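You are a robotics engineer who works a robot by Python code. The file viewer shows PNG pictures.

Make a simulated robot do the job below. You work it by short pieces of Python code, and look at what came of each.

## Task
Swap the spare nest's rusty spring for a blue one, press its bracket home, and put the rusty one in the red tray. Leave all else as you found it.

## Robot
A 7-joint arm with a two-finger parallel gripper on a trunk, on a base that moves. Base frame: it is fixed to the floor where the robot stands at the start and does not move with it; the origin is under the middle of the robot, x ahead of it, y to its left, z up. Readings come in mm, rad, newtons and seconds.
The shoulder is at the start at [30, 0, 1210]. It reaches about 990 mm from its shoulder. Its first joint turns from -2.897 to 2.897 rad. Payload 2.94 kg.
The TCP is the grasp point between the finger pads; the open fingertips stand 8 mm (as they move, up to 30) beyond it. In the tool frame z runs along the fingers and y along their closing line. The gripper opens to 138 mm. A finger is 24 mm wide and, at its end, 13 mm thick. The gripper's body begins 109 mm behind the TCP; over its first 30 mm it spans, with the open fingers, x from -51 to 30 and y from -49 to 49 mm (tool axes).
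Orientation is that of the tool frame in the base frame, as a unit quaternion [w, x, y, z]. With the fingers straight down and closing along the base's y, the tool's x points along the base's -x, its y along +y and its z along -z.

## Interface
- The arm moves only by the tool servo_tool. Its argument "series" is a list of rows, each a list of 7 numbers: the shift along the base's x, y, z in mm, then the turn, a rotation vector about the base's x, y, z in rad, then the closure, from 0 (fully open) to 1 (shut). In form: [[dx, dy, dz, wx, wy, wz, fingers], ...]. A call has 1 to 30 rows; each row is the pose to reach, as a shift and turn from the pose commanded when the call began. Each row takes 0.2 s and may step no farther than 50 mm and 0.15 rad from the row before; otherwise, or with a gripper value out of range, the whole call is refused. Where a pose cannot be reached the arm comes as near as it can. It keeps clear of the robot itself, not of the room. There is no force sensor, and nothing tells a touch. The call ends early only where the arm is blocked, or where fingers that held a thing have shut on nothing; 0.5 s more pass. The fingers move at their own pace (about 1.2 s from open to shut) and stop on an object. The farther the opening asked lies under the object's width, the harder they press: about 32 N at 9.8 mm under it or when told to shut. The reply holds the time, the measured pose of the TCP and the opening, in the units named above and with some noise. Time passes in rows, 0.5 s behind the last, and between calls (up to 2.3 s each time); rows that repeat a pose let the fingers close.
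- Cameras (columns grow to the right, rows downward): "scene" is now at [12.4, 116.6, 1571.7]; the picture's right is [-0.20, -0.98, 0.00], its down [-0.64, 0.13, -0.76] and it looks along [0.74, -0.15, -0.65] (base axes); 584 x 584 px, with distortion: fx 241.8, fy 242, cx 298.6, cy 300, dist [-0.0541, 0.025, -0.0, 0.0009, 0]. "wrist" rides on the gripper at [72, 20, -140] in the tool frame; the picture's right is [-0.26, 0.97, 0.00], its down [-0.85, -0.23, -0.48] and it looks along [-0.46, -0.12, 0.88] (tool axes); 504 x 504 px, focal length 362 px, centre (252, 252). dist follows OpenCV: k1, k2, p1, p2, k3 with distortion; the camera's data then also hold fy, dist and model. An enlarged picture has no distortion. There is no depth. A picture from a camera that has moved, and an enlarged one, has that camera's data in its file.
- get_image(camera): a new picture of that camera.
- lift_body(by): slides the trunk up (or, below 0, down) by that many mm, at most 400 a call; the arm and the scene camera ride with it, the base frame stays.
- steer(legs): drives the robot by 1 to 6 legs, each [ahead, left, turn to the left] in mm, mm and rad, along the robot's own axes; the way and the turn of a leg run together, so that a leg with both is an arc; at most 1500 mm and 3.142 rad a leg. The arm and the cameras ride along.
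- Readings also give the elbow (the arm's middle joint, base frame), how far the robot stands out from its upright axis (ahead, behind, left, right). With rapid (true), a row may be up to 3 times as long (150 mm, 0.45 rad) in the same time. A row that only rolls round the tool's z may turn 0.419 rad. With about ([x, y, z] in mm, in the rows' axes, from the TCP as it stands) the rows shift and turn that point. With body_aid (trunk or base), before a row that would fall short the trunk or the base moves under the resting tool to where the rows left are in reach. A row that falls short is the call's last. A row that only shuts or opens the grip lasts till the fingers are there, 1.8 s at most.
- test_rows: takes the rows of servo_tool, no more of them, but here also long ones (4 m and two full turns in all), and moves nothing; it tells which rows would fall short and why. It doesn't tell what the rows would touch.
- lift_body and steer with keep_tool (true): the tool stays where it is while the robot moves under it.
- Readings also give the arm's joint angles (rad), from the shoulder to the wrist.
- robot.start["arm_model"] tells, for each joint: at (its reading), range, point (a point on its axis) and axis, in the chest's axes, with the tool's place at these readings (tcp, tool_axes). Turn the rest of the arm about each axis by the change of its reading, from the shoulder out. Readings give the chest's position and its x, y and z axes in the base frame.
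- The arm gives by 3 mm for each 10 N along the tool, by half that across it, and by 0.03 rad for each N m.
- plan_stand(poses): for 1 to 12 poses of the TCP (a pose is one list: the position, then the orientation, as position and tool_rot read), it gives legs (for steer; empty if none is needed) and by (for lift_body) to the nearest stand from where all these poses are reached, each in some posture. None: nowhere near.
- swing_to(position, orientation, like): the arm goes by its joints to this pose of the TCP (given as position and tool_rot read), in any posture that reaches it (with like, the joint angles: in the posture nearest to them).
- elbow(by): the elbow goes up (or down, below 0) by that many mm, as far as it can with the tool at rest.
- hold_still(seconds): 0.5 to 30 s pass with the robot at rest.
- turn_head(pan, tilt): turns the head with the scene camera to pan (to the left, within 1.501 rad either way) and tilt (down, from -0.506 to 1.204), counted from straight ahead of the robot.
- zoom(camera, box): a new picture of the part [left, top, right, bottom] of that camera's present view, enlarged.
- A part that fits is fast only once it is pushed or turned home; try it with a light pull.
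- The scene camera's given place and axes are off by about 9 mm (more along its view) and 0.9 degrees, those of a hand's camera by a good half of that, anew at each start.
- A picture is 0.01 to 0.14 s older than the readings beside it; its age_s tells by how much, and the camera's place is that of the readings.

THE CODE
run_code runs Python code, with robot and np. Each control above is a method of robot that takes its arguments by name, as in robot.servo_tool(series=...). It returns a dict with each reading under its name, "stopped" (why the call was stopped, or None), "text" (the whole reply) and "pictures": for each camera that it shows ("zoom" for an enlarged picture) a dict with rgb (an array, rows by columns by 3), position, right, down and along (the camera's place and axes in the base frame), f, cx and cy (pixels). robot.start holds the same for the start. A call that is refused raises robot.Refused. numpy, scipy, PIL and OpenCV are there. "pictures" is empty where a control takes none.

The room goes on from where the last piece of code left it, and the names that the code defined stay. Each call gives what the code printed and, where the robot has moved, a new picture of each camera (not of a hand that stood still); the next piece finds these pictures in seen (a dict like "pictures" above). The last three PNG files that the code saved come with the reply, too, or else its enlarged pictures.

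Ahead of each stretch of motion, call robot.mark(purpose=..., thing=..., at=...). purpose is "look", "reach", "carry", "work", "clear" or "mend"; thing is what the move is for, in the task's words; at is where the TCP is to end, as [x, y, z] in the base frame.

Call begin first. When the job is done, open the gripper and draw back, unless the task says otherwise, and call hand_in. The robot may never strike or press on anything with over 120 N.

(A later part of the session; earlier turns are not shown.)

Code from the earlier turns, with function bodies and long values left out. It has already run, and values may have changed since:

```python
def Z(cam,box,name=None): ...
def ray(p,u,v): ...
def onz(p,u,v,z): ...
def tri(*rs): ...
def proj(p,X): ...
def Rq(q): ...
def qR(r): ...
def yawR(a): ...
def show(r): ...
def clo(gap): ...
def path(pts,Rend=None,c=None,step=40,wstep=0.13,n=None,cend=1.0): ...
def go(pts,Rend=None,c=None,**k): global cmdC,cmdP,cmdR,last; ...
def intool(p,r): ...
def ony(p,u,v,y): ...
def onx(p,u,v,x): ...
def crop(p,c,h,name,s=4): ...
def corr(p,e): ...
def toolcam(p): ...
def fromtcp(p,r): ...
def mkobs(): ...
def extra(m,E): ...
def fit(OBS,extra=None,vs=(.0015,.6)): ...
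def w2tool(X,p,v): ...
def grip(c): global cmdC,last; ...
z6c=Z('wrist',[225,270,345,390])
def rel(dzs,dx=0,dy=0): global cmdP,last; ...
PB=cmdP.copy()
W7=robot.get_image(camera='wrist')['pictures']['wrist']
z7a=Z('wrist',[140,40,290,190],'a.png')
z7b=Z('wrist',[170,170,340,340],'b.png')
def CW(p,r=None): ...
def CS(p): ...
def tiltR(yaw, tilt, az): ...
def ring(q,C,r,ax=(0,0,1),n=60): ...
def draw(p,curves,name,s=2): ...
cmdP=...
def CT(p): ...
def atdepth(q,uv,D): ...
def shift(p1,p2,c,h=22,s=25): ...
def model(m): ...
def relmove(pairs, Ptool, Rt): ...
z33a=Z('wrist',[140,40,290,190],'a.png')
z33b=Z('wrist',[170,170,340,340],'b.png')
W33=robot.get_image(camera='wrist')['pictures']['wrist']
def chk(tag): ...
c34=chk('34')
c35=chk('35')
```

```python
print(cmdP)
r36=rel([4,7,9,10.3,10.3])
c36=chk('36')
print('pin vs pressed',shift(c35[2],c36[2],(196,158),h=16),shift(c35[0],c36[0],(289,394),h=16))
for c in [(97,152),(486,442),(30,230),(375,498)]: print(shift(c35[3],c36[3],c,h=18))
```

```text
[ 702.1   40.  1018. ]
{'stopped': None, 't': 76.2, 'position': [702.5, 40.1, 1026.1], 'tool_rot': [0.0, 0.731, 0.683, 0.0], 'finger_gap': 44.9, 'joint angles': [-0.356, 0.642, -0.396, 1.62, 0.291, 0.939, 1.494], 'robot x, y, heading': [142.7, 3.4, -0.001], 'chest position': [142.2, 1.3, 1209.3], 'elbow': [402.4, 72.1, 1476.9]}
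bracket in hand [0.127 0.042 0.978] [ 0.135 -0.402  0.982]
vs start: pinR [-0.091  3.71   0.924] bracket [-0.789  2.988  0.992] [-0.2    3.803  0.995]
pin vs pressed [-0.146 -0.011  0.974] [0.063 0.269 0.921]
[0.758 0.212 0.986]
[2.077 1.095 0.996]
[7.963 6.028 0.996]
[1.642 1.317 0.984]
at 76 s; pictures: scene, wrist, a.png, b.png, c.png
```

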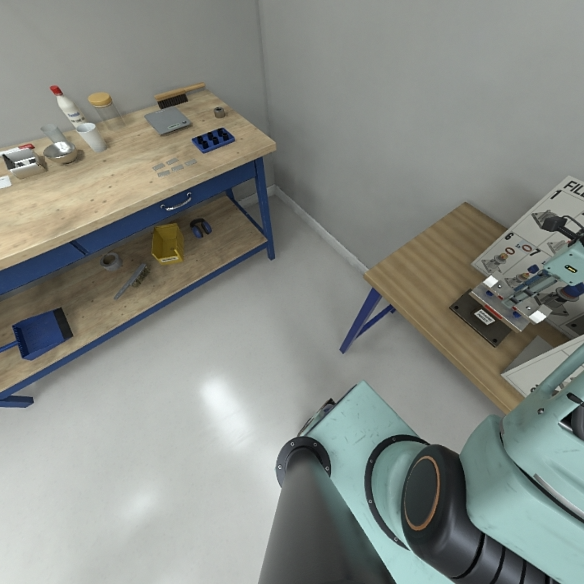

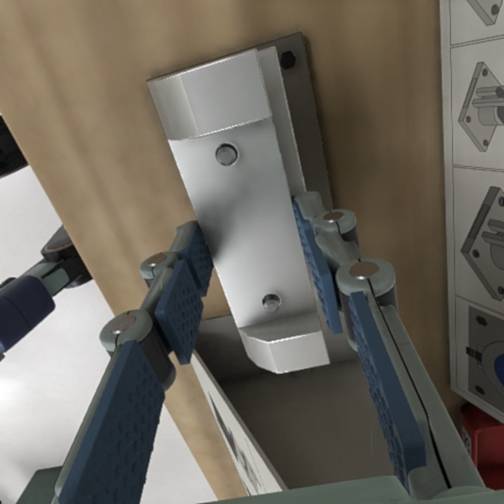

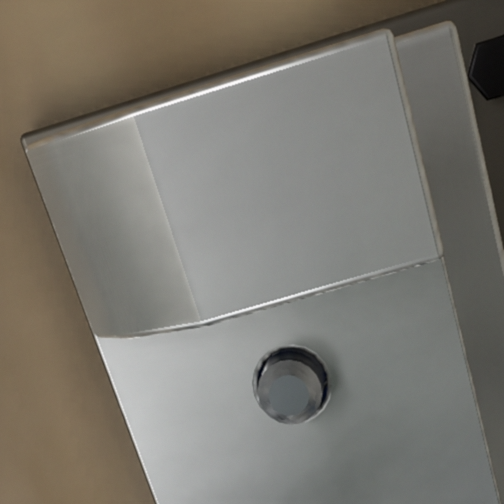

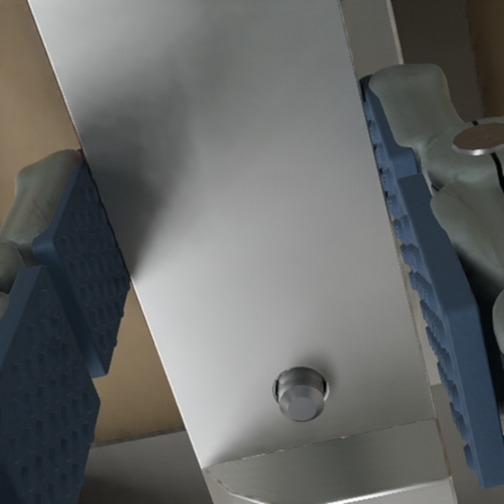

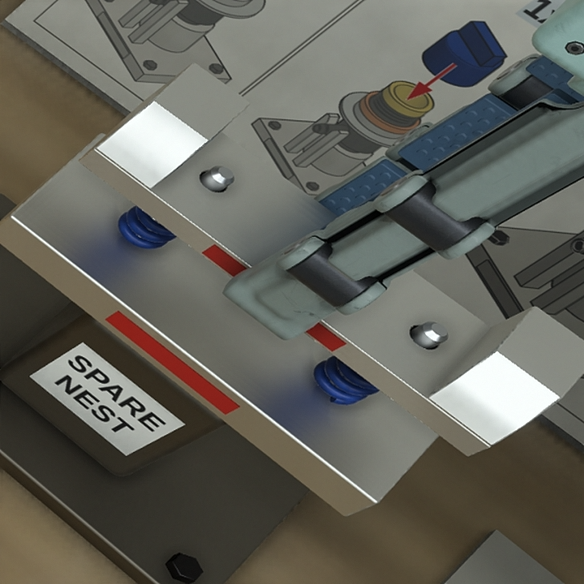

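```python
robot.mark(purpose='clear',thing="spare nest's bracket",at=[660,40,1220])
r37=grip(clo(80))
r38=go([[700,40,1110],[660,40,1220]],c=0.0,step=32)
zf=Z('scene',[470,262,550,342],'a.png')
W38=robot.get_image(camera='wrist')['pictures']['wrist']
u,v=proj(CW(W38,r38),[890,-360,900]);print(u,v)
u=min(u,444);v=min(v,444)
zt=Z('wrist',[int(u-60),int(v-60),int(u+60),int(v+60)],'b.png')
for c in [(97,152),(486,442),(375,498)]: print(shift(c36[3],zf,c,h=18))
```

```text
{'stopped': None, 't': 77.0, 'position': [701.6, 40.9, 1028.2], 'tool_rot': [0.0, 0.731, 0.683, 0.0], 'finger_gap': 80.2, 'joint angles': [-0.358, 0.639, -0.398, 1.618, 0.29, 0.944, 1.496], 'robot x, y, heading': [142.7, 3.4, -0.001], 'chest position': [141.2, 2.2, 1209.6], 'elbow': [401.0, 71.1, 1476.7]}
{'stopped': None, 't': 79.1, 'position': [659.0, 39.4, 1217.6], 'tool_rot': [-0.001, 0.73, 0.683, 0.0], 'finger_gap': 137.9, 'joint angles': [-0.431, 0.335, -0.461, 1.504, 0.152, 1.339, 1.595], 'robot x, y, heading': [142.7, 3.4, -0.001], 'chest position': [141.6, 2.3, 1209.6], 'elbow': [312.4, 49.1, 1535.6]}
471.66991851814464 328.56053343766405
[0.172 0.079 0.989]
[-0.178  0.083  0.996]
[-0.048  0.019  0.998]
at 79 s; pictures: scene, wrist, a.png, b.png
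```

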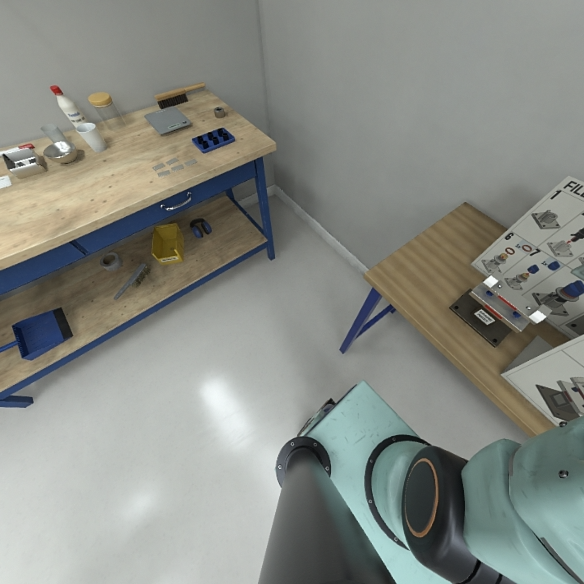

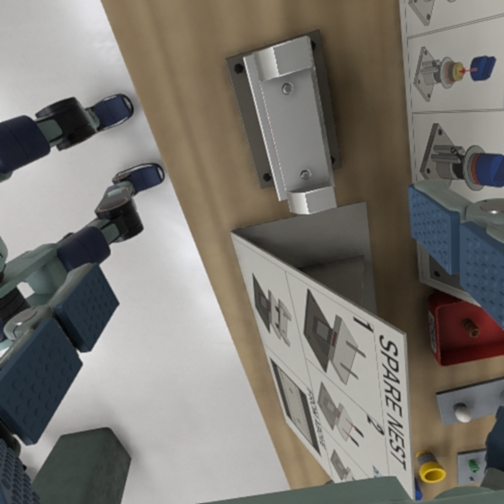

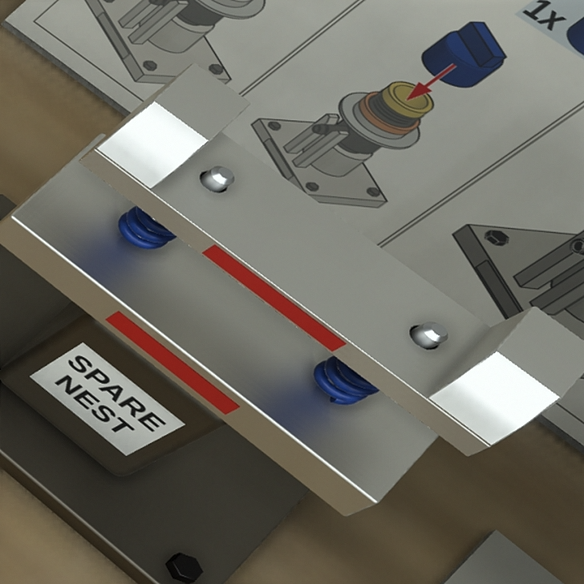

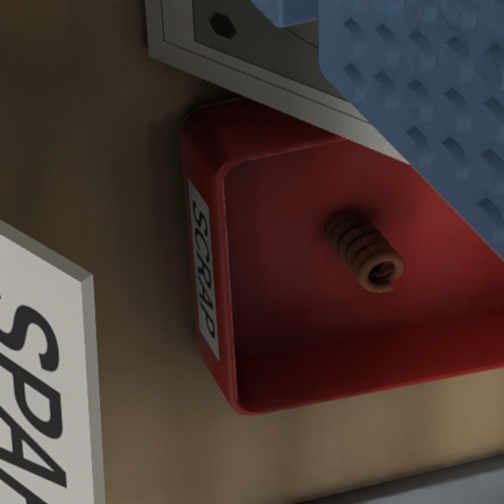

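Request:
hand_in()

```text
Handed in.
```

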